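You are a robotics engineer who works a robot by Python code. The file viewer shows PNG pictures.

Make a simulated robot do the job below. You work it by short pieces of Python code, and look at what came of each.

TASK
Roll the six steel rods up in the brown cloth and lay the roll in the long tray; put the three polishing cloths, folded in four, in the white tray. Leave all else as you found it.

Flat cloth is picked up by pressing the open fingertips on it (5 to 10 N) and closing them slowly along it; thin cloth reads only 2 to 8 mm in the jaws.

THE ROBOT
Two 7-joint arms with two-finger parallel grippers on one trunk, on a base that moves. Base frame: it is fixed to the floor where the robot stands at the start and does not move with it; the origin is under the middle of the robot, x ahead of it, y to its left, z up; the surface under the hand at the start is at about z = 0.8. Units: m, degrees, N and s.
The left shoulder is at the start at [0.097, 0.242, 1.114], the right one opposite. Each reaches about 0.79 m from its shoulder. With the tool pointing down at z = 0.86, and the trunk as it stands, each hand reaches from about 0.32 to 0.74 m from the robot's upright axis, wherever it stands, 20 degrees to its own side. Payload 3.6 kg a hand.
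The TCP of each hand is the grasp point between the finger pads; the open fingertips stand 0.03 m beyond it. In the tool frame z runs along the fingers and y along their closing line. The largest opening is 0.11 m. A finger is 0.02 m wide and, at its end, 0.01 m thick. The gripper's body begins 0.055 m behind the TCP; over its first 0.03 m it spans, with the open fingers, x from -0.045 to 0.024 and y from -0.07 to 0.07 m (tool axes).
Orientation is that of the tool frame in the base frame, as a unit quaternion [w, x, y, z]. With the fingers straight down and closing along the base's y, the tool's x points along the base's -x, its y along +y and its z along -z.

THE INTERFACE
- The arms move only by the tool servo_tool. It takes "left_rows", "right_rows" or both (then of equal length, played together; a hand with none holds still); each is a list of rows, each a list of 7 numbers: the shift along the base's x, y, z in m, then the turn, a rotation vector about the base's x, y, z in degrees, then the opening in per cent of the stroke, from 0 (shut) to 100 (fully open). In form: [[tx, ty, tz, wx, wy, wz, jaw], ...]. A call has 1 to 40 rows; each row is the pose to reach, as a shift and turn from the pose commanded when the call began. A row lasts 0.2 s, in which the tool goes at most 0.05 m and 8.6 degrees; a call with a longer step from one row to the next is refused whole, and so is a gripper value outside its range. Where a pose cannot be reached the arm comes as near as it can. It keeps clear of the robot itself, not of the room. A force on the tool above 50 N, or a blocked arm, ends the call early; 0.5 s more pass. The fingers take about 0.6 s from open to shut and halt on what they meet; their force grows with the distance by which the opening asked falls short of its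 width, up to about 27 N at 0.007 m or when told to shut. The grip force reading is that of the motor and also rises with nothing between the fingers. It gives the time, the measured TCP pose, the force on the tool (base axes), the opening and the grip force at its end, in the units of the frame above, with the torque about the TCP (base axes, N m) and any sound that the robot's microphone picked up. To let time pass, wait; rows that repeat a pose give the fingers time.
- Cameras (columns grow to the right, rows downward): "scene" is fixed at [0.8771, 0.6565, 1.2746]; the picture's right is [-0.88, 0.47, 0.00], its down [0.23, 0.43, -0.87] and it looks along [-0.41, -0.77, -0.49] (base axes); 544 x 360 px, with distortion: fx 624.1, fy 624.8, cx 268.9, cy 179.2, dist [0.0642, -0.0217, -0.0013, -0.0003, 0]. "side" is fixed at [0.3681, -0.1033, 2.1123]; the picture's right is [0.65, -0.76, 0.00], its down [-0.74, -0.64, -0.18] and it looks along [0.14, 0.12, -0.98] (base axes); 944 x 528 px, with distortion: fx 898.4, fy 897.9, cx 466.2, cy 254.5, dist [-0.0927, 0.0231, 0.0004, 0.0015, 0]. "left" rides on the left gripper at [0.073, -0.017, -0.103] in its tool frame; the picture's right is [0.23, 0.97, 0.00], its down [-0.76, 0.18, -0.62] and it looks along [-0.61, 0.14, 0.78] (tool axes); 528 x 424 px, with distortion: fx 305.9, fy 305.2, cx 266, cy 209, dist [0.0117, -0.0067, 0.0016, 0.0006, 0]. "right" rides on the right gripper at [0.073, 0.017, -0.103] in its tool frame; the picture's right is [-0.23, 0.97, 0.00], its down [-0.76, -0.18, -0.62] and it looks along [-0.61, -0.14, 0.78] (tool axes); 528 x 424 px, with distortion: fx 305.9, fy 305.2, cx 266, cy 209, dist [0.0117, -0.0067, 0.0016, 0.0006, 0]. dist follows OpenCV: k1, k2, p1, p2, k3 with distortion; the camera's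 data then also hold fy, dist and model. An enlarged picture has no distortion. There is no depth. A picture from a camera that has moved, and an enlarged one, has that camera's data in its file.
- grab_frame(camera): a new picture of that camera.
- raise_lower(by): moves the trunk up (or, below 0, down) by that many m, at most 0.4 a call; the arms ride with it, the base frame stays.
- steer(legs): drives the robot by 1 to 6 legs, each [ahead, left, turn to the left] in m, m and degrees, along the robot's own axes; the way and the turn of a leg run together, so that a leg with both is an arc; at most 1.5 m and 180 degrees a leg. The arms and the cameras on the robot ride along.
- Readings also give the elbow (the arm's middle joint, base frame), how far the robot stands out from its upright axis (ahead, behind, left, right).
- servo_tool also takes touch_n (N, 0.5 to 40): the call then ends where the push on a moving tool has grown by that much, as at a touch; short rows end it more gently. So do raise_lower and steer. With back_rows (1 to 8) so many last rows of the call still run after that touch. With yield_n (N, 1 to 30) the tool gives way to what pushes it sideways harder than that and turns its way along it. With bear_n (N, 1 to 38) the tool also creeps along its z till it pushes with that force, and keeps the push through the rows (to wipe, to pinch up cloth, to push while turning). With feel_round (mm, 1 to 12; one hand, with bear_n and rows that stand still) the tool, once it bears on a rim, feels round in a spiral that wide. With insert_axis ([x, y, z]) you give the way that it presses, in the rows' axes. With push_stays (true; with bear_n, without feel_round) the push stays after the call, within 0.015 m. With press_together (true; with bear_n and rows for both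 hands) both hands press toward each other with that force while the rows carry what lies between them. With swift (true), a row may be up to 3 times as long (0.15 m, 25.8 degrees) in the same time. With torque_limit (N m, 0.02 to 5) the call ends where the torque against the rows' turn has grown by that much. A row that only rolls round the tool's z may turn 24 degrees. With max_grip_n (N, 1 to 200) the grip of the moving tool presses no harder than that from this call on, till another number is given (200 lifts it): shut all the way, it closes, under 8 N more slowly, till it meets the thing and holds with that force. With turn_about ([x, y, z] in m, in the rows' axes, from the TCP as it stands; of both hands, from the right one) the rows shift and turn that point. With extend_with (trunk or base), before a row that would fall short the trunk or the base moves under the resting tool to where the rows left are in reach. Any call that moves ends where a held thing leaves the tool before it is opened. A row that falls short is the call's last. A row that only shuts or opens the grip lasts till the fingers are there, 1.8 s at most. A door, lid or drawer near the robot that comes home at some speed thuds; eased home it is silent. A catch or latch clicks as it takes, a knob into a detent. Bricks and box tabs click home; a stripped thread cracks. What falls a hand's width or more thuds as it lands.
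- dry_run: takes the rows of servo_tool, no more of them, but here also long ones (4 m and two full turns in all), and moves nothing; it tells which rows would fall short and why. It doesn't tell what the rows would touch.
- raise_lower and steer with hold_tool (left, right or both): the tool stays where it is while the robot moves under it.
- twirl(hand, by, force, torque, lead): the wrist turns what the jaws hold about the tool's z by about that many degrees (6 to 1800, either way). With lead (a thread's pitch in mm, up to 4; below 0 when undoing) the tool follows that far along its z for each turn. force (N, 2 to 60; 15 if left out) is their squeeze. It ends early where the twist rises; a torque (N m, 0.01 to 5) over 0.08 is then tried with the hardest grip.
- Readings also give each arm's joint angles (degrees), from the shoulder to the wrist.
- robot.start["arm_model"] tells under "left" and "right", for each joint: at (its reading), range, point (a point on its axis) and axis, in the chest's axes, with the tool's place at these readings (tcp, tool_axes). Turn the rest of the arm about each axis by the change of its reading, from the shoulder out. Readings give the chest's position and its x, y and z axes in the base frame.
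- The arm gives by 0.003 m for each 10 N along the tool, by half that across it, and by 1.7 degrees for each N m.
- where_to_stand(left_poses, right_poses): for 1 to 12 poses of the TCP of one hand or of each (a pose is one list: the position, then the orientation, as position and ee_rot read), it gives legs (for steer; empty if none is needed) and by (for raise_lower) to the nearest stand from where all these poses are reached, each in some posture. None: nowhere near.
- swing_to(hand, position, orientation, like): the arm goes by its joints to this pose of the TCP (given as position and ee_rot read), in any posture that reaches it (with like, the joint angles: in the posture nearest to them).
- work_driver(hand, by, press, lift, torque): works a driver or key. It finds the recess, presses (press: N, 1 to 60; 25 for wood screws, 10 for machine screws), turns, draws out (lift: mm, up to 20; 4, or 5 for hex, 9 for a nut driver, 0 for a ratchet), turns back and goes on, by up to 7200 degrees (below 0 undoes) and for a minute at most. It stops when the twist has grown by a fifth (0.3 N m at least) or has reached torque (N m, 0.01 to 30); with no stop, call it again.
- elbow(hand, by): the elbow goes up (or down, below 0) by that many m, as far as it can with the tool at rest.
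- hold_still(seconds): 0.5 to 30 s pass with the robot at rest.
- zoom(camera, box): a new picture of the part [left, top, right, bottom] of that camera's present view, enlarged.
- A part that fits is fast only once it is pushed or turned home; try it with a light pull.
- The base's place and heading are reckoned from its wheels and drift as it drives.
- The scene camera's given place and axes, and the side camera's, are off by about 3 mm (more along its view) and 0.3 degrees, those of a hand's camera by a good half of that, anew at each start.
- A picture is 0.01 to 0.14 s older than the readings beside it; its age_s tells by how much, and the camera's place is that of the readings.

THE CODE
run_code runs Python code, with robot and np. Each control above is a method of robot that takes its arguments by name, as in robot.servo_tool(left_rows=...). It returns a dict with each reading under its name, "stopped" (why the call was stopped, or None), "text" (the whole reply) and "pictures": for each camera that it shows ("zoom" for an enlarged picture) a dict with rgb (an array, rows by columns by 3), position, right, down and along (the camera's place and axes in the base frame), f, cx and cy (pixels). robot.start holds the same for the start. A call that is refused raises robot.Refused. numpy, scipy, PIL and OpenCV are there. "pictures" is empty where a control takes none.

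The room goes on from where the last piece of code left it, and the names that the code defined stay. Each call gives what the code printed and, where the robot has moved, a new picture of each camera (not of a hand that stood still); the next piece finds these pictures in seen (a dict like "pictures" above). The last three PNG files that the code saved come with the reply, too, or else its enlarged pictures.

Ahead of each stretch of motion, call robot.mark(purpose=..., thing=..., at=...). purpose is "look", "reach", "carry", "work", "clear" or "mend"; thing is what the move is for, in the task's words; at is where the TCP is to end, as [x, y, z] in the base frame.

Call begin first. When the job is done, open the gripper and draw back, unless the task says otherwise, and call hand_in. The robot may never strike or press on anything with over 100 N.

Request:
begin()

```text
The code runs in /workdir/runs/start0.
t: 0.0
left_position: [0.5154, 0.2009, 1.0064]
left_ee_rot: [-0.002, -0.002, 1.0, 0.002]
left_wrist_force: [0.0, 0.0, 0.0]
left_moment: [0.0, 0.0, 0.0]
left_grip_width: 0.11
left_finger_force: 0.1
left_joint angles: [109.4, 42.2, -84.2, 100.6, 140.1, -123.6, 102.6]
left_elbow: [0.3459, 0.43, 1.1469]
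right_position: [0.3779, -0.1581, 0.9769]
right_ee_rot: [-0.005, -0.001, 1.0, -0.001]
right_wrist_force: [0.0, 0.0, 0.0]
right_moment: [0.0, 0.0, 0.0]
right_grip_width: 0.11
right_finger_force: 0.1
right_joint angles: [106.2, 45.1, -82.4, 131.8, -120.5, 118.2, -132.5]
right_elbow: [0.337, -0.442, 1.1341]
trunk travel left (down, up): [-0.231, 0.532]
robot x, y, heading: [-0.0018, -0.0014, 0.2]
stands out: [0.57, 0.27, 0.5, 0.51]
chest position: [0.0785, -0.0, 1.1181]
chest axes: [[0.9763, 0.0, -0.2164], [0.0, 1.0, 0.0], [0.2164, 0.0, 0.9763]]
at 0 s; pictures: scene, right, left, side
```

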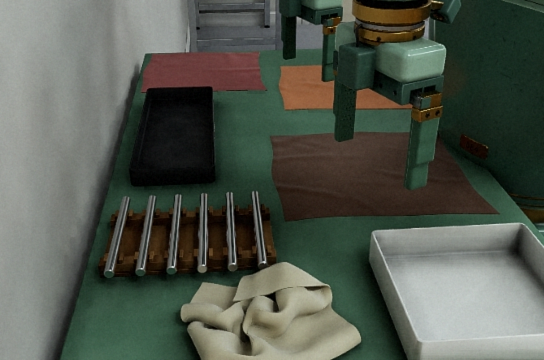

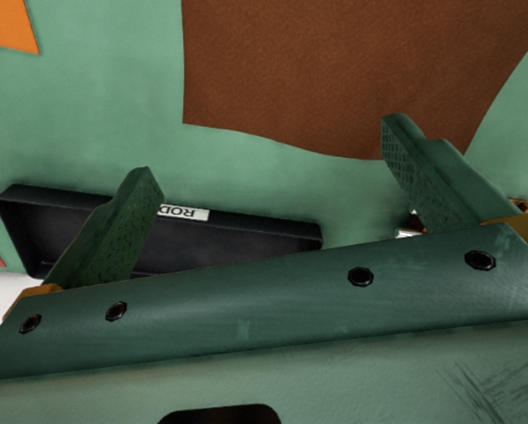

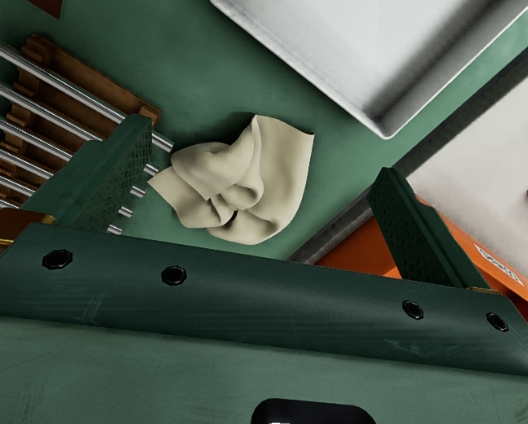

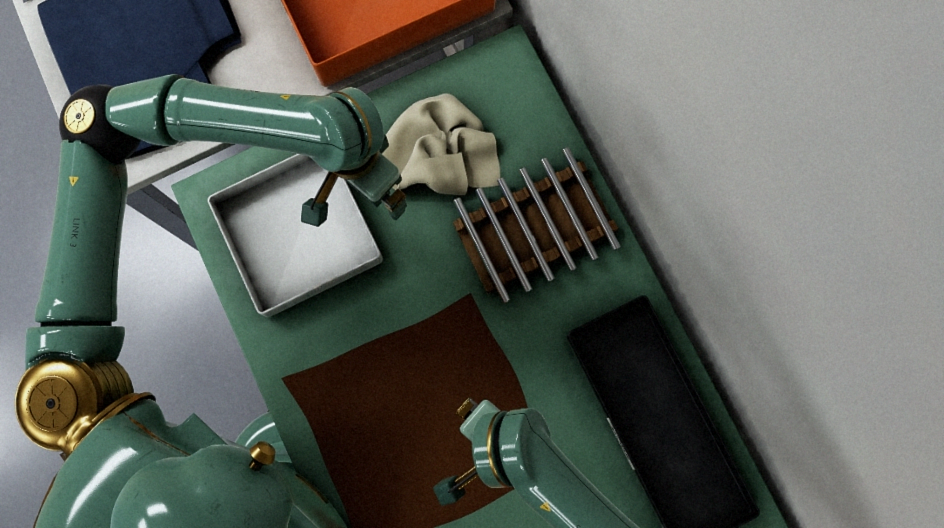

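```python
import cv2, json
from PIL import Image
st=robot.start
print(st.keys())
for k,v in st['pictures'].items():
    print(k,{a:(b if a!='rgb' else b.shape) for a,b in v.items()})
print(st['arm_model'])
print(st['text'])
for k in ['scene','side']:
    im=st['pictures'][k]['rgb']
    Image.fromarray(im).resize((im.shape[1]*2,im.shape[0]*2),Image.LANCZOS).save(k+'2.png')
```

```text
dict_keys(['stopped', 'text', 't', 'left_position', 'left_ee_rot', 'left_wrist_force', 'left_moment', 'left_grip_width', 'left_finger_force', 'left_joint angles', 'left_elbow', 'right_position', 'right_ee_rot', 'right_wrist_force', 'right_moment', 'right_grip_width', 'right_finger_force', 'right_joint angles', 'right_elbow', 'trunk travel left (down, up)', 'robot x, y, heading', 'stands out', 'chest position', 'chest axes', 'pictures', 'arm_model'])
scene {'position': array([0.8771, 0.6565, 1.2746]), 'right': array([-0.8833,  0.4688,  0.    ]), 'down': array([ 0.2274,  0.4286, -0.8744]), 'along': array([-0.4099, -0.7724, -0.4852]), 'f': 624.1, 'cx': 268.9, 'cy': 179.2, 'fy': 624.8, 'dist': array([ 0.0642, -0.0217, -0.0013, -0.0003,  0.    ]), 'model': 'radial', 'age_s': 0.1, 'rgb': (360, 544, 3)}
right {'position': array([ 0.3067, -0.1408,  1.081 ]), 'right': array([ 0.2271,  0.9738, -0.0048]), 'down': array([ 0.768 , -0.1761,  0.6158]), 'along': array([ 0.5988, -0.1435, -0.7879]), 'f': 305.9, 'cx': 266.0, 'cy': 209.0, 'fy': 305.2, 'dist': array([ 0.0117, -0.0067,  0.0016,  0.0006,  0.    ]), 'model': 'radial', 'age_s': 0.019, 'rgb': (424, 528, 3)}
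left {'position': array([0.4442, 0.1842, 1.1095]), 'right': array([-0.2294,  0.9733,  0.0041]), 'down': array([0.7638, 0.1774, 0.6206]), 'along': array([ 0.6034,  0.1455, -0.7841]), 'f': 305.9, 'cx': 266.0, 'cy': 209.0, 'fy': 305.2, 'dist': array([ 0.0117, -0.0067,  0.0016,  0.0006,  0.    ]), 'model': 'radial', 'age_s': 0.045, 'rgb': (424, 528, 3)}
side {'position': array([ 0.3681, -0.1033,  2.1123]), 'right': array([ 0.6541, -0.7564,  0.    ]), 'down': array([-0.7435, -0.643 , -0.1837]), 'along': array([ 0.1389,  0.1201, -0.983 ]), 'f': 898.4, 'cx': 466.2, 'cy': 254.5, 'fy': 897.9, 'dist': array([-0.0927,  0.0231,  0.0004,  0.0015,  0.    ]), 'model': 'radial', 'age_s': 0.088, 'rgb': (528, 944, 3)}
{'left': {'at': [109.37, 42.15, -84.24, 100.64, 140.08, -123.63, 102.58], 'range': [[-66.0, 170.0], [-23.0, 147.0], [-147.0, 147.0], [2.0, 144.0], [-164.0, 164.0], [-164.0, 164.0], [-172.0, 172.0]], 'point': [[0.0193, 0.1737, 0.0002], [0.0193, 0.2417, 0.0002], [0.0847, 0.3045, 0.0232], [0.2548, 0.4296, 0.0862], [0.3202, 0.3666, 0.1195], [0.4097, 0.2004, 0.1715], [0.4215, 0.2006, 0.1177]], 'axis': [[0.0, -1.0, 0.0], [-0.3322, 0.0, 0.9432], [-0.6993, -0.6711, -0.2463], [0.394, -0.0744, -0.9161], [-0.4571, 0.8489, -0.2655], [-0.9334, 0.1832, 0.3085], [-0.2137, -0.004, 0.9769]], 'slides': [False, False, False, False, False, False, False], 'tcp': [0.4503, 0.2011, -0.0141], 'tool_axes': [[-0.9769, -0.004, -0.2137], [-0.0048, 1.0, 0.003], [0.2137, 0.004, -0.9769]]}, 'right': {'at': [106.2, 45.07, -82.41, 131.82, -120.53, 118.18, -132.53], 'range': [[-66.0, 170.0], [-23.0, 147.0], [-147.0, 147.0], [2.0, 144.0], [-164.0, 164.0], [-164.0, 164.0], [-172.0, 172.0]], 'point': [[0.0193, -0.1737, 0.0002], [0.0193, -0.2417, 0.0002], [0.0827, -0.308, 0.0186], [0.2494, -0.4422, 0.0712], [0.2786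, -0.3524, 0.0918], [0.283, -0.1577, 0.1132], [0.2944, -0.1578, 0.0593]], 'axis': [[0.0, -1.0, 0.0], [0.2795, 0.0, -0.9601], [0.6781, -0.7079, 0.1974], [-0.3669, -0.0933, 0.9256], [0.0223, 0.9938, 0.1091], [-0.5211, 0.5834, -0.623], [0.2075, -0.0018, -0.9782]], 'slides': [False, False, False, False, False, False, False], 'tcp': [0.3224, -0.1581, -0.0727], 'tool_axes': [[-0.9782, -0.0016, -0.2075], [-0.0012, 1.0, -0.0021], [0.2075, -0.0018, -0.9782]]}}
t: 0.0
left_position: [0.5154, 0.2009, 1.0064]
left_ee_rot: [-0.002, -0.002, 1.0, 0.002]
left_wrist_force: [0.0, 0.0, 0.0]
left_moment: [0.0, 0.0, 0.0]
left_grip_width: 0.11
left_finger_force: 0.1
left_joint angles: [109.4, 42.2, -84.2, 100.6, 140.1, -123.6, 102.6]
left_elbow: [0.3459, 0.43, 1.1469]
right_position: [0.3779, -0.1581, 0.9769]
right_ee_rot: [-0.005, -0.001, 1.0, -0.001]
right_wrist_force: [0.0, 0.0, 0.0]
right_moment: [0.0, 0.0, 0.0]
right_grip_width: 0.11
right_finger_force: 0.1
right_joint angles: [106.2, 45.1, -82.4, 131.8, -120.5, 118.2, -132.5]
right_elbow: [0.337, -0.442, 1.1341]
trunk travel left (down, up): [-0.231, 0.532]
robot x, y, heading: [-0.0018, -0.0014, 0.2]
stands out: [0.57, 0.27, 0.5, 0.51]
chest position: [0.0785, -0.0, 1.1181]
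chest axes: [[0.9763, 0.0, -0.2164], [0.0, 1.0, 0.0], [0.2164, 0.0, 0.9763]]
at 0 s; pictures: scene2.png, side2.png
```

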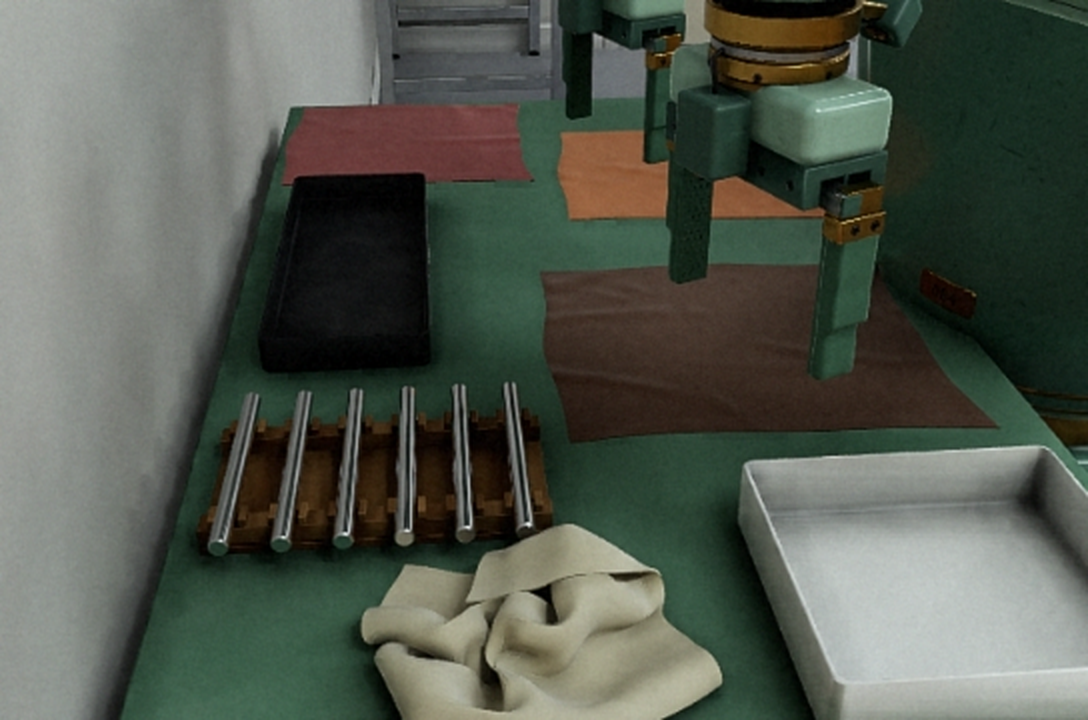

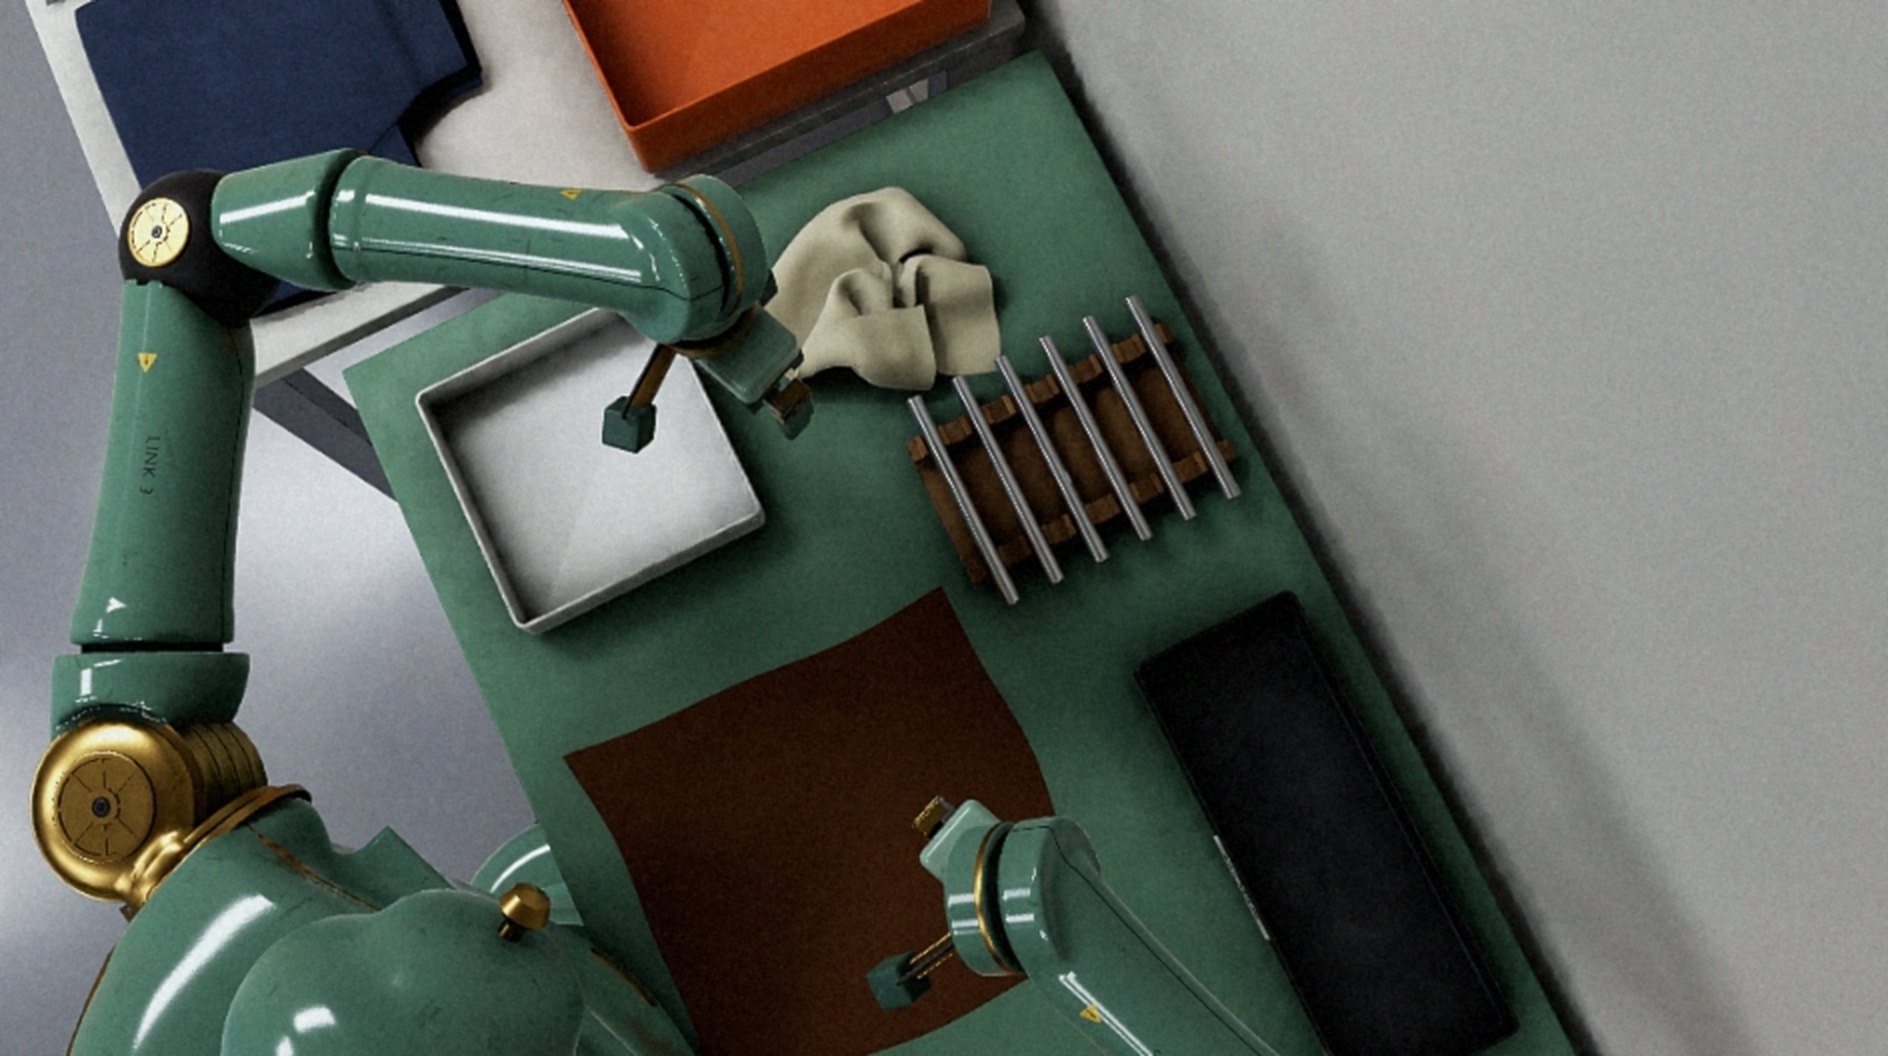

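```python
from scipy.spatial.transform import Rotation as Rot
from PIL import ImageDraw
def Kof(p):
    return np.array([[p['f'],0,p['cx']],[0,p.get('fy',p['f']),p['cy']],[0,0,1.]])
def Dof(p):
    d=p.get('dist',None)
    return np.zeros(5) if d is None else np.array(d,float)
def Rof(p): return np.array([p['right'],p['down'],p['along']],float)
def proj(p,P):
    P=np.atleast_2d(np.array(P,float))
    c=(P-np.array(p['position']))@Rof(p).T
    x=c[:,0]/c[:,2]; y=c[:,1]/c[:,2]
    k1,k2,p1,p2,k3=Dof(p)
    r2=x*x+y*y; rad=1+k1*r2+k2*r2**2+k3*r2**3
    xd=x*rad+2*p1*x*y+p2*(r2+2*x*x); yd=y*rad+p1*(r2+2*y*y)+2*p2*x*y
    uv=np.c_[p['f']*xd+p['cx'],p.get('fy',p['f'])*yd+p['cy']]
    uv[(c[:,2]<0.01)|(r2>2.0)]=-1e4
    return uv
def ray(p,uv):
    n=cv2.undistortPoints(np.array([[uv]],float),Kof(p),Dof(p))[0,0]
    d=Rof(p).T@np.array([n[0],n[1],1.]); return np.array(p['position'],float),d/np.linalg.norm(d)
def onz(p,uv,z):
    o,d=ray(p,uv); return o+d*(z-o[2])/d[2]
def tri(*obs):
    A=np.zeros((3,3));b=np.zeros(3);rs=[]
    for p,uv in obs:
        o,d=ray(p,uv);M=np.eye(3)-np.outer(d,d);A+=M;b+=M@o;rs.append((o,M))
    X=np.linalg.solve(A,b)
    return X,[float(np.linalg.norm(M@(X-o))) for o,M in rs]
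S0=st['pictures']
sc,sd=S0['scene'],S0['side']
np.set_printoptions(precision=4,suppress=True)
# brown corners
for a,b in [((570/2,442/2),(942/2,587/2)),((999/2,428/2),(565/2,757/2))]:
    print('brown',tri((sc,a),(sd,b)))
print('rod0 +',tri((sc,(527/2,532/2)),(sd,(914/2,399/2))))
print('rod5 +',tri((sc,(217/2,548/2)),(sd,(1132/2,298/2))))
print('rod0 -',tri((sc,(510/2,384/2)),(sd,(1012/2,601/2))))
print('rod5 -',tri((sc,(254/2,395/2)),(sd,(1234/2,496/2))))
print('white tray corner',tri((sc,(745/2,463/2)),(sd,(764/2,518/2))))
print('white tray corner',tri((sc,(1045/2,447/2)),(sd,(530/2,631/2))))
for n,uv in [('table c1',(344/2,371/2)),('table c2',(1040/2,50/2)),('table edge far',(1585/2,1055/2)),('near edge',(540/2,822/2))]:
    print(n,onz(sd,uv,0.8))
for n,uv in [('t3',(291/2,107/2)),('t4',(640/2,98/2))]:
    print(n,onz(sc,uv,0.8))
```

```text
brown (array([0.5127, 0.0144, 0.7982]), [0.001674784179651308, 0.001674784179651218])
brown (array([0.2373, 0.1414, 0.7992]), [0.0026538359062860313, 0.0026538359062859987])
rod0 + (array([0.6022, 0.1199, 0.8218]), [0.002257930047446657, 0.0022579300474464986])
rod5 + (array([0.7684, 0.0472, 0.8209]), [0.0016590129720727516, 0.0016590129720728114])
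rod0 - (array([ 0.535 , -0.0332,  0.8269]), [0.0013261168457861159, 0.0013261168457862048])
rod5 - (array([ 0.6999, -0.1059,  0.8257]), [0.0015825105677310326, 0.0015825105677310033])
white tray corner (array([0.4611, 0.1415, 0.8397]), [0.0030457950144619998, 0.003045795014462056])
white tray corner (array([0.2888, 0.2155, 0.8416]), [0.005338540501277262, 0.005338540501277312])
table c1 [0.3409 0.4668 0.8   ]
table c2 [0.8863 0.2333 0.8   ]
table edge far [ 0.558  -0.5562  0.8   ]
near edge [0.1927 0.1213 0.8   ]
t3 [ 0.4463 -0.7967  0.8   ]
t4 [ 0.0501 -0.6298  0.8   ]
at 0 s; pictures: none, as the robot has not moved
```

```python
TH=np.radians(-23.2)
U=np.array([np.cos(TH),np.sin(TH),0]);V=np.array([-np.sin(TH),np.cos(TH),0]);Z=np.array([0,0,1.])
def W(u,v,z=0.8): return U*u+V*v+Z*z
def T(P):
    P=np.array(P,float); return np.stack([P@U,P@V,P[...,2]],-1)
def ortho(p,u0,u1,v0,v1,z=0.8,s=1000,grid=0.05,gain=1.0,name=None,gamma=1.0):
    # picture: up = +u, left = +v
    us=u1-(np.arange(int((u1-u0)*s))+.5)/s; vs=v1-(np.arange(int((v1-v0)*s))+.5)/s
    UU,VV=np.meshgrid(us,vs,indexing='ij')
    P=UU[...,None]*U+VV[...,None]*V+Z*z
    uv=proj(p,P.reshape(-1,3)).reshape(UU.shape+(2,)).astype(np.float32)
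    im=cv2.remap(np.ascontiguousarray(p['rgb']),uv[...,0],uv[...,1],cv2.INTER_CUBIC)
    im=np.clip(255*(im/255.*gain)**gamma,0,255).astype(np.uint8)
    raw=im.copy()
    I=Image.fromarray(im);d=ImageDraw.Draw(I,'RGBA')
    if grid:
        for u in np.arange(np.ceil(u0/grid-1e-6)*grid,u1,grid):
            y=(u1-u)*s;d.line([(0,y),(I.width,y)],fill=(255,255,0,70));d.text((2,y-11),'u%.2f'%u,fill=(255,255,0,255))
        for v in np.arange(np.ceil(v0/grid-1e-6)*grid,v1,grid):
            x=(v1-v)*s;d.line([(x,0),(x,I.height)],fill=(255,255,0,70));d.text((x+2,2),'%.2f'%v,fill=(0,255,255,255))
    if name: I.save(name)
    return I,raw
ortho(sd,0.05,0.8,-0.35,0.7,s=1400,name='o_side.png',gamma=0.8)
ortho(sc,0.05,0.8,-0.7,0.5,s=1300,name='o_scene.png',gamma=0.8)
```

```text
at 0 s; pictures: o_side.png, o_scene.png
```

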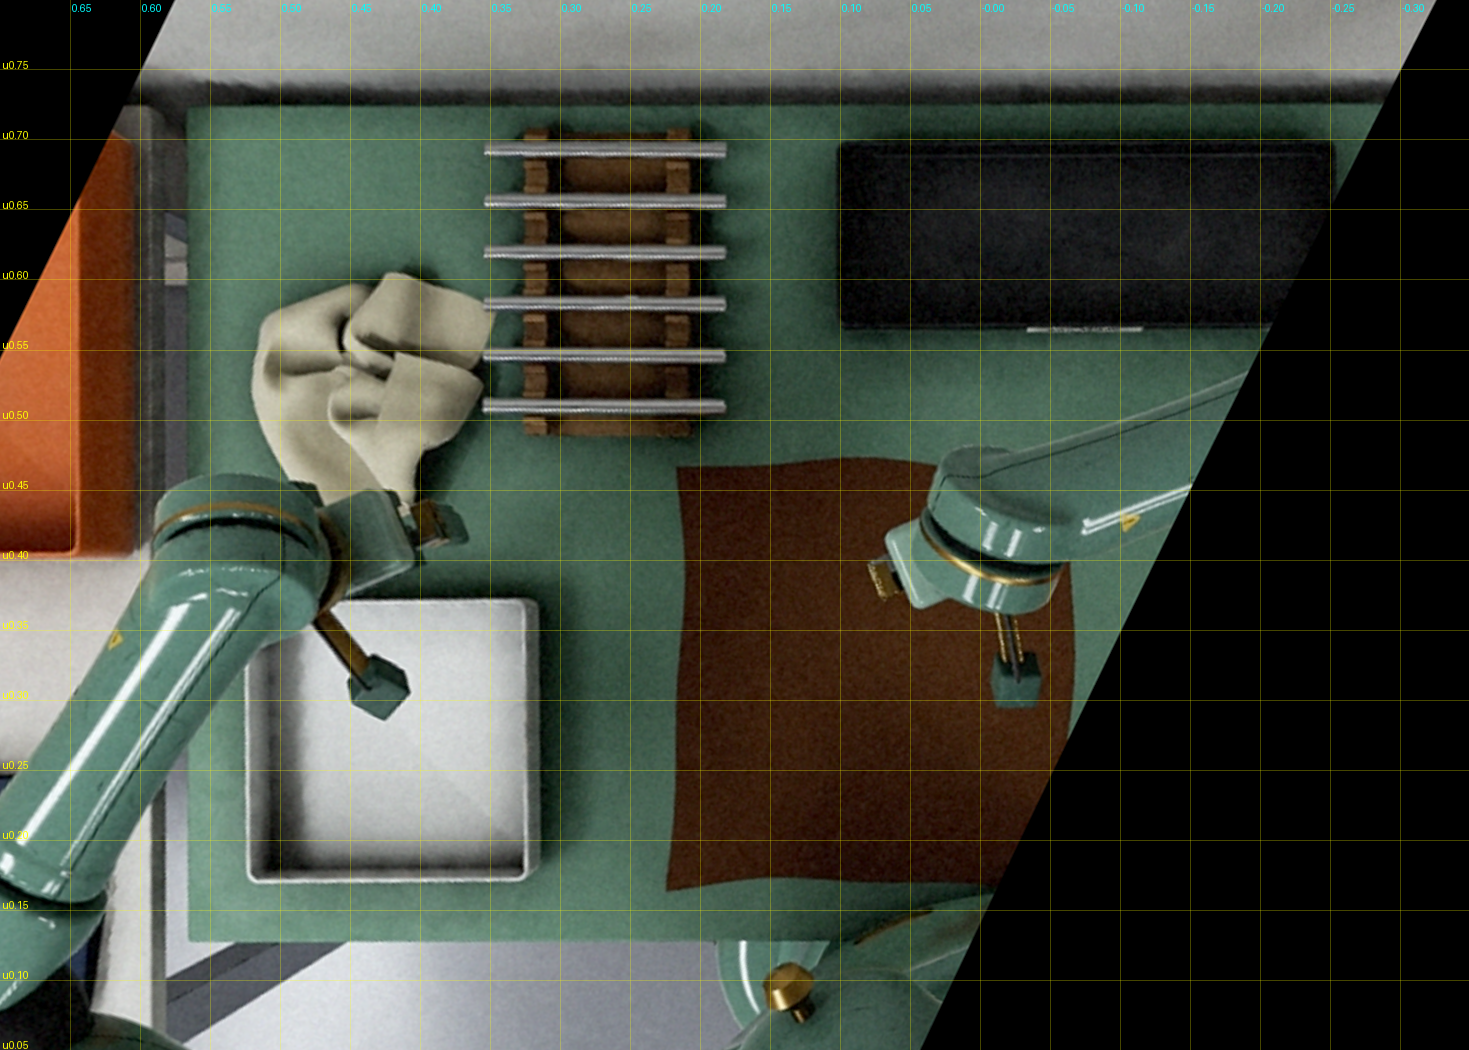

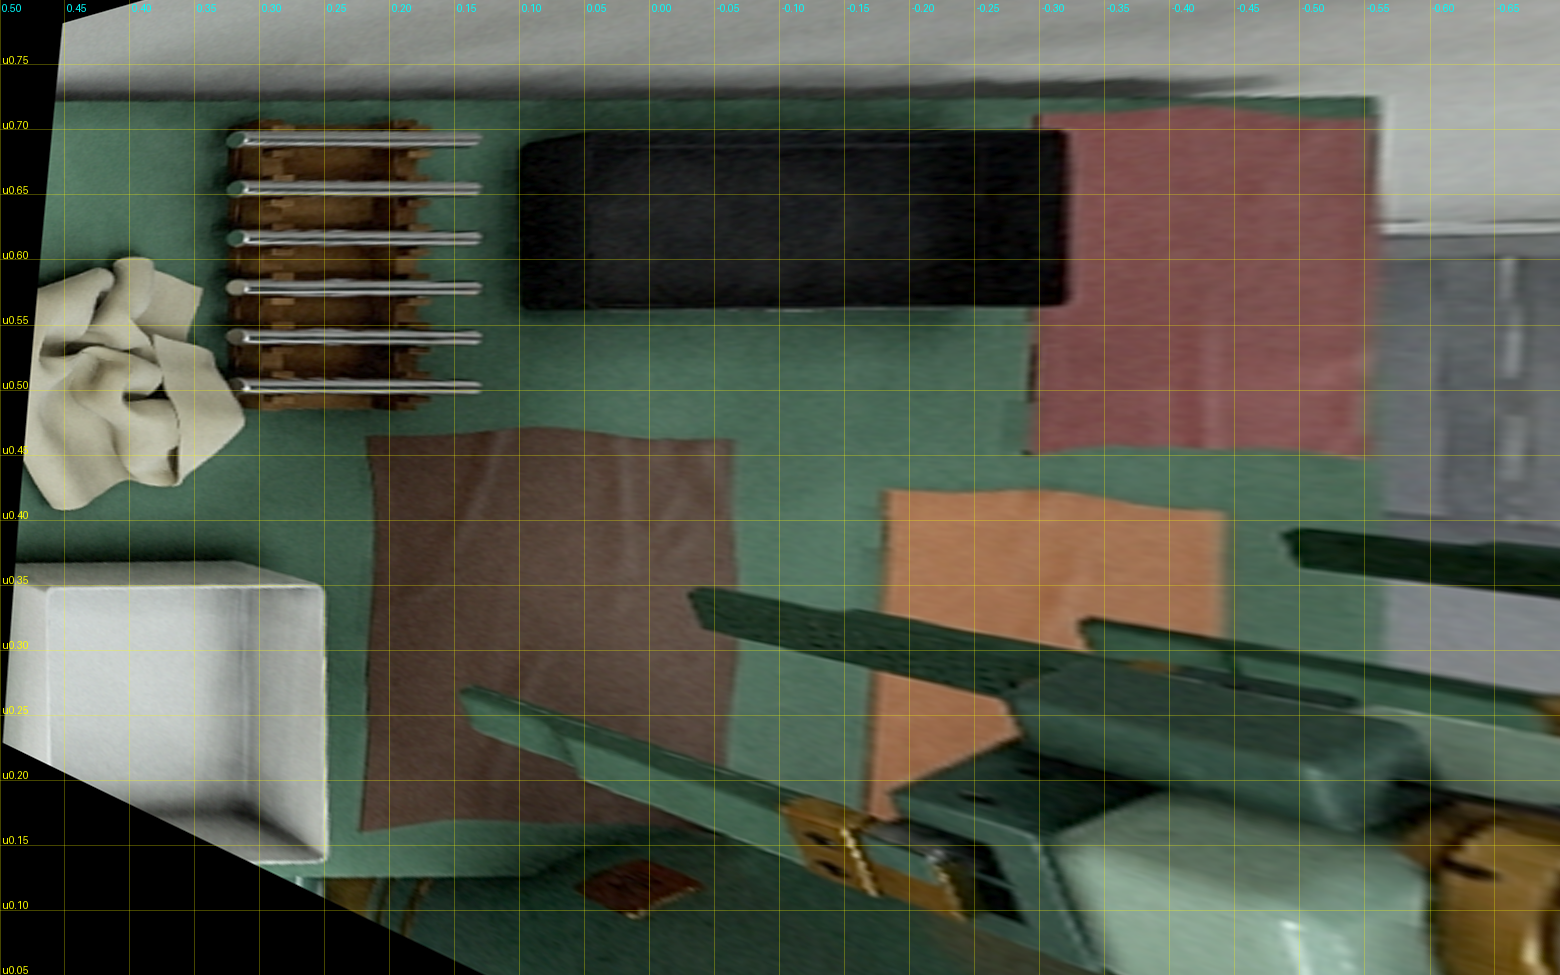

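```python
z1=robot.zoom(camera='scene',box=[90,180,290,290])['pictures']['zoom']
z2=robot.zoom(camera='side',box=[370,80,630,310])['pictures']['zoom']
z3=robot.zoom(camera='left',box=[130,90,330,260])['pictures']['zoom']
for z in (z1,z2,z3): print({a:(b if a!='rgb' else b.shape) for a,b in z.items()})
```

```text
{'position': array([0.8771, 0.6565, 1.2746]), 'right': array([-0.8833,  0.4688,  0.    ]), 'down': array([ 0.2274,  0.4286, -0.8744]), 'along': array([-0.4099, -0.7724, -0.4852]), 'f': 1705.4, 'cx': 486.2, 'cy': 26.9, 'age_s': 0.1, 'rgb': (358, 544, 3)}
{'position': array([ 0.3681, -0.1033,  2.1123]), 'right': array([ 0.6541, -0.7564,  0.    ]), 'down': array([-0.7435, -0.643 , -0.1837]), 'along': array([ 0.1389,  0.1201, -0.983 ]), 'f': 2031.0, 'cx': 395.1, 'cy': 397.2, 'age_s': 0.088, 'rgb': (523, 944, 3)}
{'position': array([0.4442, 0.1842, 1.1095]), 'right': array([-0.2294,  0.9733,  0.0041]), 'down': array([0.7638, 0.1774, 0.6206]), 'along': array([ 0.6034,  0.1455, -0.7841]), 'f': 763.2, 'cx': 353.7, 'cy': 297.5, 'age_s': 0.045, 'rgb': (425, 528, 3)}
at 0 s; pictures: 002_zoom.png, 003_zoom.png, 004_zoom.png
```

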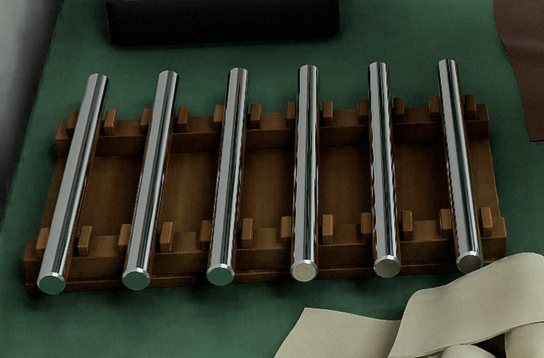

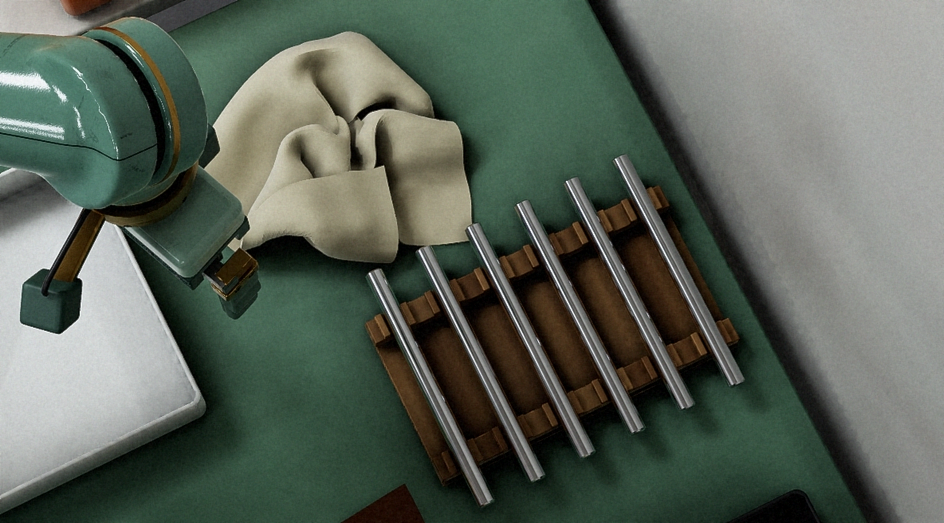

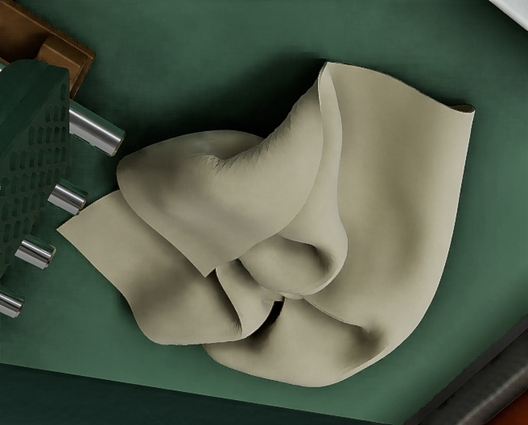

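```python
ends_sc=[(470,263),(387,268),(304,271),(220,276),(136,280),(51,284)]
ends_sd=[(374,272),(423,249),(472,227),(522,203),(571,181),(620,158)]
far_sc=[(445,63),(376,66),(308,69),(238,72),(168,75),(98,78)]
far_sd=[(487,502),(537,478),(587,455),(638,430),(688,406),(738,383)]
for a,b,c,d in zip(ends_sc,ends_sd,far_sc,far_sd):
    X,e=tri((z1,a),(z2,b));Y,e2=tri((z1,c),(z2,d))
    print(T(X),T(Y),np.round([e[0],e2[0]],4),'dia',26/z1['f']*((X-z1['position'])@z1['along']))
AM=st['arm_model']
def fk_chest(h,q,allpts=False):
    m=AM[h];R=np.eye(3);t=np.zeros(3);pts=[];axs=[]
    for i in range(7):
        p=R@np.array(m['point'][i])+t;a=R@np.array(m['axis'][i]);a/=np.linalg.norm(a)
        pts.append(p);axs.append(a)
        Ri=Rot.from_rotvec(a*np.radians(q[i]-m['at'][i])).as_matrix()
        R=Ri@R;t=Ri@(t-p)+p
    P=R@np.array(m['tcp'])+t;A=R@np.array(m['tool_axes']).T
    return (P,A,np.array(pts),np.array(axs)) if allpts else (P,A)
Cp=np.array(st['chest position']);Ca=np.array(st['chest axes']).T
for h in ('left','right'):
    P,A,pts,axs=fk_chest(h,st[h+'_joint angles'],True)
    print(h,Ca@P+Cp,'\n',(Ca@A).T,'\n',pts@Ca.T+Cp,'\n',axs@Ca.T)
r=robot.dry_run(left_rows=[[-0.2,0,-0.17,0,0,0,100]])
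print(r['text'])
```

```text
[0.5066 0.3478 0.8224] [0.5062 0.1794 0.8257] [0.0019 0.001 ] dia 0.011376595539883362
[0.5426 0.3478 0.8218] [0.542  0.1792 0.8255] [0.0016 0.0008] dia 0.011341631565941554
[0.5783 0.347  0.8218] [0.5775 0.1785 0.825 ] [0.0013 0.001 ] dia 0.011312281546762516
[0.6149 0.3472 0.8217] [0.6139 0.1787 0.8251] [0.0016 0.0013] dia 0.011270380440125592
[0.6509 0.3465 0.8213] [0.65   0.1785 0.825 ] [0.0015 0.0014] dia 0.011242395877741904
[0.6871 0.3464 0.8213] [0.686  0.1778 0.8246] [0.0015 0.0015] dia 0.01120417943973131
left [0.5153 0.2013 1.0073] 
 [[-1.     -0.006   0.0022]
 [-0.0061  1.      0.0026]
 [-0.0022  0.0026 -1.    ]] 
 [[0.0974 0.1737 1.1141]
 [0.0974 0.2417 1.1141]
 [0.1662 0.3046 1.1225]
 [0.3457 0.4298 1.1472]
 [0.4169 0.3669 1.1657]
 [0.5157 0.2009 1.1973]
 [0.5156 0.201  1.1423]] 
 [[ 0.     -1.      0.    ]
 [-0.1207  0.      0.9927]
 [-0.7354 -0.6717 -0.0894]
 [ 0.1874 -0.0749 -0.9794]
 [-0.5048  0.848  -0.1614]
 [-0.8451  0.1825  0.5025]
 [ 0.0022 -0.0026  1.    ]]
right [ 0.3775 -0.1583  0.9774] 
 [[-0.9999 -0.0001  0.0097]
 [-0.0001  1.     -0.0018]
 [-0.0097 -0.0018 -0.9999]] 
 [[ 0.0974 -0.1737  1.1141]
 [ 0.0974 -0.2417  1.1141]
 [ 0.1632 -0.308   1.1184]
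 [ 0.3373 -0.4423  1.1336]
 [ 0.3703 -0.3526  1.1475]
 [ 0.3794 -0.1579  1.1674]
 [ 0.3789 -0.158   1.1123]] 
 [[ 0.     -1.      0.    ]
 [ 0.0651  0.     -0.9979]
 [ 0.7044 -0.7083  0.046 ]
 [-0.1581 -0.0934  0.983 ]
 [ 0.0462  0.9937  0.1019]
 [-0.6433  0.584  -0.495 ]
 [-0.0097 -0.0018 -0.9999]]
left hand would fall short: row 1 (row 1: joint 4 at its end (1 is at the shoulder); short by 0.006 m and 0.0 degrees; the last pose is in reach with the trunk moved by 0.05 m; with extend_with the robot looks for a place from which the rows are in reach)
at 0 s; pictures: scene, side
```

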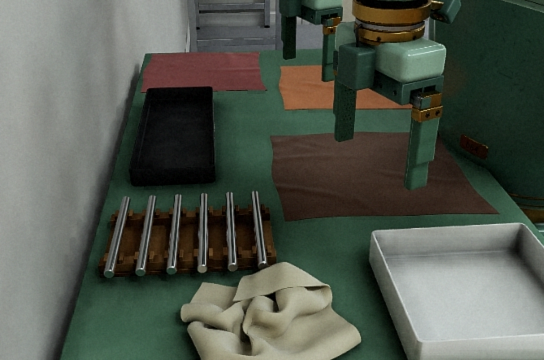

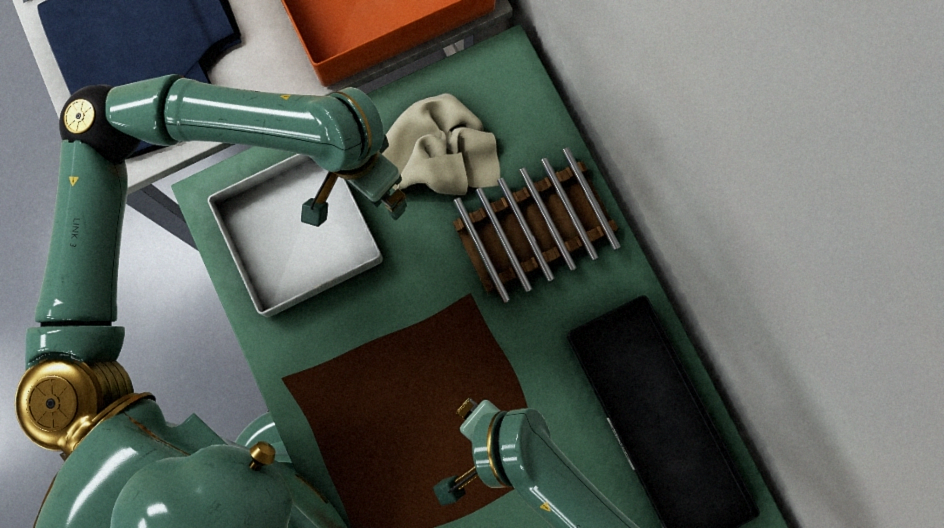

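```python
def Rtool(yaw=0.,lean=0.,side=0.):
    """tool pointing down; yaw (deg, about z) from table-aligned default (closing along v, camera toward robot);
    lean>0: hand ahead (+u), fingers point back; side>0: hand toward +v"""
    R0=np.array([-U,V,-Z]).T
    return Rot.from_rotvec(-U*np.radians(side)).as_matrix()@Rot.from_rotvec(V*np.radians(lean)).as_matrix()@Rot.from_rotvec(Z*np.radians(yaw)).as_matrix()@R0
def quat(R):
    q=Rot.from_matrix(R).as_quat();return [float(q[3]),float(q[0]),float(q[1]),float(q[2])]
def mat(q): return Rot.from_quat([q[1],q[2],q[3],q[0]]).as_matrix()
def pose(P,R): return [float(x) for x in P]+quat(R)
def tcp_from_tip(tip,R): return np.array(tip)-0.03*R[:,2]
print(T(Rtool(0,30)[:,2]),T(Rtool(0,0,30)[:,2]),T(Rtool(-90)[:,0]))
for yaw in (-90,90):
    R5=Rtool(yaw,-25);Rv=Rtool(yaw)
    r=robot.where_to_stand(left_poses=[pose(tcp_from_tip(W(0.687,0.263,0.817),R5),R5),pose(W(0.2,0.077,0.835),Rv),pose(W(0.33,0.077,0.835),Rv)])
    print(r['text'])
r=robot.where_to_stand(left_poses=[pose(tcp_from_tip(W(0.687,0.263,0.817),R5),R5),pose(W(0.2,0.077,0.835),Rv),pose(W(0.18,0.19,0.83),Rtool())],right_poses=[pose(W(0.18,-0.04,0.83),Rtool())])
print(r['text'])
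# wrist distance range
for q4 in (2,10,20,40,144):
    q=list(AM['left']['at']);q[3]=q4
    P,A,pts,axs=fk_chest('left',q,True);print(q4,np.linalg.norm(pts[5]-pts[1]))
def row_to(h,P,R,jaw,ref=None):
    ref=ref or st
    return list(np.array(P)-np.array(ref[h+'_position']))+list(np.degrees(Rot.from_matrix(R@mat(ref[h+'_ee_rot']).T).as_rotvec()))+[jaw]
Rb=lambda yaw:Rot.from_rotvec(Z*np.radians(yaw)).as_matrix()@np.diag([-1,1,-1.])
for x in (0.32,0.29,0.26,0.23):
  for y,yaw in ((0.0,-90),(0.0,0),(0.12,0)):
    r=robot.dry_run(left_rows=[row_to('left',[0.45,0.15,0.88],Rb(yaw),30),row_to('left',[x,y+0.04,0.835],Rb(yaw),30)],right_rows=[[0,-0.25,0,0,0,0,100]]*2)
    print(x,y,yaw,r['text'][:260])
```

```text
[-0.5   -0.    -0.866] [-0.    -0.5   -0.866] [-0.  1.  0.]
legs: [[0.0, 0.075, 0.0], [0.0, 0.0, -60.0]]
by: 0.1
legs: [[0.0, 0.225, 0.0], [0.0, 0.0, -60.0]]
by: 0.0
legs: [[0.0, 0.0, -60.0]]
by: 0.2
2 0.6008942402719559
10 0.602767864696824
20 0.600987017637809
40 0.5837739769833827
144 0.2418950654800018
0.32 0.0 -90 right hand would fall short: row 1, 2 (row 1: joint 3, 7 at its end (1 is at the shoulder); short by 0.036 m and 0.0 degrees; another posture of the arm reaches the last pose; with extend_with the robot looks for a place from which the rows are in reach)
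0.32 0.0 0 right hand would fall short: row 1, 2 (row 1: joint 3, 7 at its end (1 is at the shoulder); short by 0.036 m and 0.0 degrees; another posture of the arm reaches the last pose; with extend_with the robot looks for a place from which the rows are in reach)
0.32 0.12 0 right hand would fall short: row 1, 2 (row 1: joint 3, 7 at its end (1 is at the shoulder); short by 0.036 m and 0.0 degrees; another posture of the arm reaches the last pose; with extend_with the robot looks for a place from which the rows are in reach)
0.29 0.0 -90 right hand would fall short: row 1, 2 (row 1: joint 3, 7 at its end (1 is at the shoulder); short by 0.036 m and 0.0 degrees; another posture of the arm reaches the last pose; with extend_with the robot looks for a place from which the rows are in reach)
0.29 0.0 0 left hand would fall short: row 2 (row 2: the arm would meet the robot's body; short by 0.03 m and 0.0 degrees; the last pose is in reach with the trunk moved by 0.05 m; with extend_with the robot looks for a place from which the rows are in reach)
right hand 
0.29 0.12 0 left hand would fall short: row 2 (row 2: joint 4 at its end (1 is at the shoulder); short by 0.02 m and 0.0 degrees; the last pose is in reach with the trunk moved by 0.05 m; with extend_with the robot looks for a place from which the rows are in reach)
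right
0.26 0.0 -90 left hand would fall short: row 2 (row 2: the arm would meet the robot's body; short by 0.01 m and 0.0 degrees; the last pose is in reach with the trunk moved by 0.05 m; with extend_with the robot looks for a place from which the rows are in reach)
right hand 
0.26 0.0 0 left hand would fall short: row 2 (row 2: the arm would meet the robot's body; short by 0.06 m and 0.0 degrees; the last pose is in reach with the trunk moved by 0.1 m; with extend_with the robot looks for a place from which the rows are in reach)
right hand w
0.26 0.12 0 left hand would fall short: row 2 (row 2: joint 4 at its end (1 is at the shoulder); short by 0.053 m and 0.0 degrees; the last pose is in reach with the trunk moved by 0.05 m; with extend_with the robot looks for a place from which the rows are in reach)
righ
0.23 0.0 -90 left hand would fall short: row 2 (row 2: the arm would meet the robot's body; short by 0.043 m and 0.0 degrees; the last pose is in reach with the trunk moved by 0.15 m; with extend_with the robot looks for a place from which the rows are in reach)
right hand
0.23 0.0 0 left hand would fall short: row 2 (row 2: the arm would meet the robot's body; short by 0.09 m and 0.0 degrees; the last pose is in reach with the trunk moved by 0.15 m; with extend_with the robot looks for a place from which the rows are in reach)
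right hand 
0.23 0.12 0 left hand would fall short: row 2 (row 2: joint 4 at its end (1 is at the shoulder); short by 0.085 m and 0.0 degrees; the last pose is in reach with the trunk moved by 0.1 m; with extend_with the robot looks for a place from which the rows are in reach)
right
at 0 s; pictures: scene, side
```

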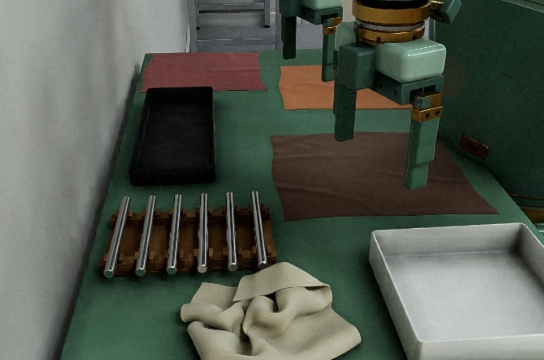

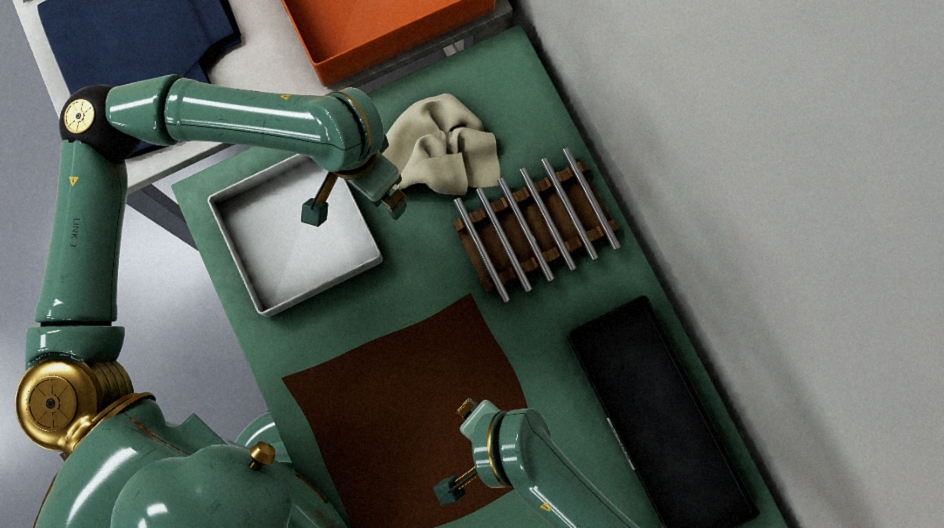

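```python
from scipy.optimize import least_squares
def chest_at(u,v,head=-23.2,dz=0.):
    Rz=Rot.from_rotvec(Z*np.radians(head)).as_matrix()
    return W(u,v,0)+Rz@(np.array([0.0803,0,1.1181+dz])), Rz@Ca
def ik(h,P,R,chest,q0,wreg=0.002,elbow_z=None):
    cp,ca=chest;Pc=ca.T@(np.array(P)-cp);Rc=ca.T@R
    rg=np.array(AM[h]['range']);q0=np.clip(q0,rg[:,0]+.1,rg[:,1]-.1)
    def f(q):
        p,A,pts,_=fk_chest(h,q,True)
        e=[(p-Pc)*10,Rot.from_matrix(A@Rc.T).as_rotvec()*2,wreg*np.radians(q-q0)]
        if elbow_z is not None: e.append([0.3*((ca@pts[3]+cp)[2]-elbow_z)])
        return np.concatenate(e)
    s=least_squares(f,q0,bounds=(rg[:,0],rg[:,1]),x_scale=30)
    p,A,pts,_=fk_chest(h,s.x,True)
    return s.x,np.linalg.norm(p-Pc),np.degrees(np.linalg.norm(Rot.from_matrix(A@Rc.T).as_rotvec())),T(ca@pts[3]+cp)
ch=chest_at(-0.09,0.08)
def show(h,name,tip,R,q0,ch=ch,ez=1.13):
    q,e,a,el=ik(h,tcp_from_tip(tip,R),R,ch,np.array(q0,float),elbow_z=ez);print(h,name,np.round(q),'err %.3f %.1f'%(e,a),'elbow',np.round(el,2));return q
qL=st['left_joint angles'];qR=st['right_joint angles']
show('left','rod0',W(0.506,0.263,0.817),Rtool(-90),qL)
show('left','rod5',W(0.687,0.263,0.817),Rtool(-90,-28),qL)
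show('left','place',W(0.205,0.077,0.803),Rtool(-90),qL)
ch2=chest_at(-0.13,0.08)
for h,q0,s in (('left',qL,1),('right',qR,-1),('right',[106,45,-82,131,-50,-118,-40],-1),('right',[106,45,-82,131,130,-118,0],-1)):
    for nm,u,lean in (('pinch',0.18,0),('tuck',0.34,45),('far',0.46,0)):
        show(h,nm,W(u,0.077+s*0.115,0.802),Rtool(0,lean),q0,ch2)
```

```text
left rod0 [ 108.   27. -114.   77.  124.  -83.  -19.] err 0.000 0.0 elbow [0.3  0.44 1.13]
left rod5 [ 108.    4. -147.   38.  140.  -44.  -52.] err 0.000 0.0 elbow [0.32 0.33 1.12]
left place [ 107.    4. -113.  126.  104.  -82.   55.] err 0.000 0.0 elbow [0.32 0.32 1.13]
left pinch [ 108.   29. -118.  139.   97.  -83.  136.] err 0.000 0.0 elbow [0.25 0.45 1.13]
left tuck [  84.   13.  -86.   54.  164. -146.  104.] err 0.002 1.3 elbow [0.26 0.36 1.02]
left far [ 108.   17. -118.   73.  126.  -79.   75.] err 0.000 0.0 elbow [0.28 0.39 1.13]
right pinch [ 108.   30. -119.  140. -131.   83.  -92.] err 0.000 0.0 elbow [ 0.25 -0.3   1.13]
right tuck [  99.   15. -114.   64.  -90.  115. -172.] err 0.012 5.4 elbow [ 0.28 -0.22  1.08]
right far [ 108.   18. -118.   74.  -99.   79. -150.] err 0.000 0.0 elbow [ 0.27 -0.23  1.13]
right pinch [  -7.  -23.  -26.  143.   37. -164.   69.] err 0.023 9.6 elbow [-0.1  -0.03  0.84]
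right tuck [ 102.  -23.  147.   40.  -92. -132.   47.] err 0.014 3.2 elbow [ 0.26 -0.05  1.09]
right far [  56.  -23.    8.   74.   41. -154.   64.] err 0.000 0.0 elbow [ 0.19 -0.04  0.92]
right pinch [ 108.   30. -119.  140.   97.  -83.  135.] err 0.000 0.0 elbow [ 0.25 -0.3   1.13]
right tuck [  84.   14.  -86.   55.  164. -146.  104.] err 0.002 1.3 elbow [ 0.26 -0.21  1.02]
right far [ 108.   18. -118.   74.  125.  -79.   75.] err 0.000 0.0 elbow [ 0.27 -0.23  1.13]
at 0 s; pictures: none, as the robot has not moved
```

```python
from scipy.spatial.transform import Slerp
last=st
def upd(r):
    global last
    last=r;return r
def cur(h): return np.array(last[h+'_position'],float),mat(last[h+'_ee_rot'])
def tip(h):
    P,R=cur(h);return P+0.03*R[:,2]
def rep(r=None):
    r=r or last
    print('t',r['t'],'stopped:',r['stopped'])
    for h in ('left','right'):
        P=np.array(r[h+'_position']);R=mat(r[h+'_ee_rot'])
        print(' ',h,'tip',T(P+0.03*R[:,2]),'F',np.round(T(np.array(r[h+'_wrist_force'])),1),'w',r[h+'_grip_width'],'gf',r[h+'_finger_force'],'q',np.round(r[h+'_joint angles']).astype(int))
    extra=[l for l in r['text'].split('\n') if not l.startswith(('left_','right_','t:','chest axes','stands out'))]
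    print('  ',' | '.join(extra))
def leg_to(u,v,head=-23.2):
    x,y,hd=last['robot x, y, heading']
    d=W(u,v,0)[:2]-np.array([x,y]);th=np.radians(head-hd)
    a=np.radians(hd)+th/2;s=np.sinc(th/2/np.pi)
    return [float((d[0]*np.cos(a)+d[1]*np.sin(a))/s),float((-d[0]*np.sin(a)+d[1]*np.cos(a))/s),float(head-hd)]
lg=leg_to(-0.08,0.08);print(lg)
robot.mark(purpose='reach',thing='steel rods',at=[float(x) for x in W(0.506,0.263,0.85)])
upd(robot.steer(legs=[lg]));rep()
print(T(np.array(last['robot x, y, heading'][:2]+[0])))
```

```text
[-0.06105352065944696, 0.09696404695697543, -23.4]
t 1.7 stopped: None
  left tip [0.4403 0.2774 0.9759] F [ 0.2 -0.   0. ] w 0.11 gf 0.1 q [ 109   42  -84  101  140 -124  103]
  right tip [ 0.2982 -0.0804  0.9469] F [ 0.2 -0.1 -0.1] w 0.11 gf 0.1 q [ 106   45  -82  132 -120  118 -132]
   trunk travel left (down, up): [-0.231, 0.532] | robot x, y, heading: [-0.0393, 0.1062, -23.9] | chest position: [0.0326, 0.0743, 1.1181]
[-0.078   0.0821  0.    ]
at 2 s; pictures: scene, right, left, side
```

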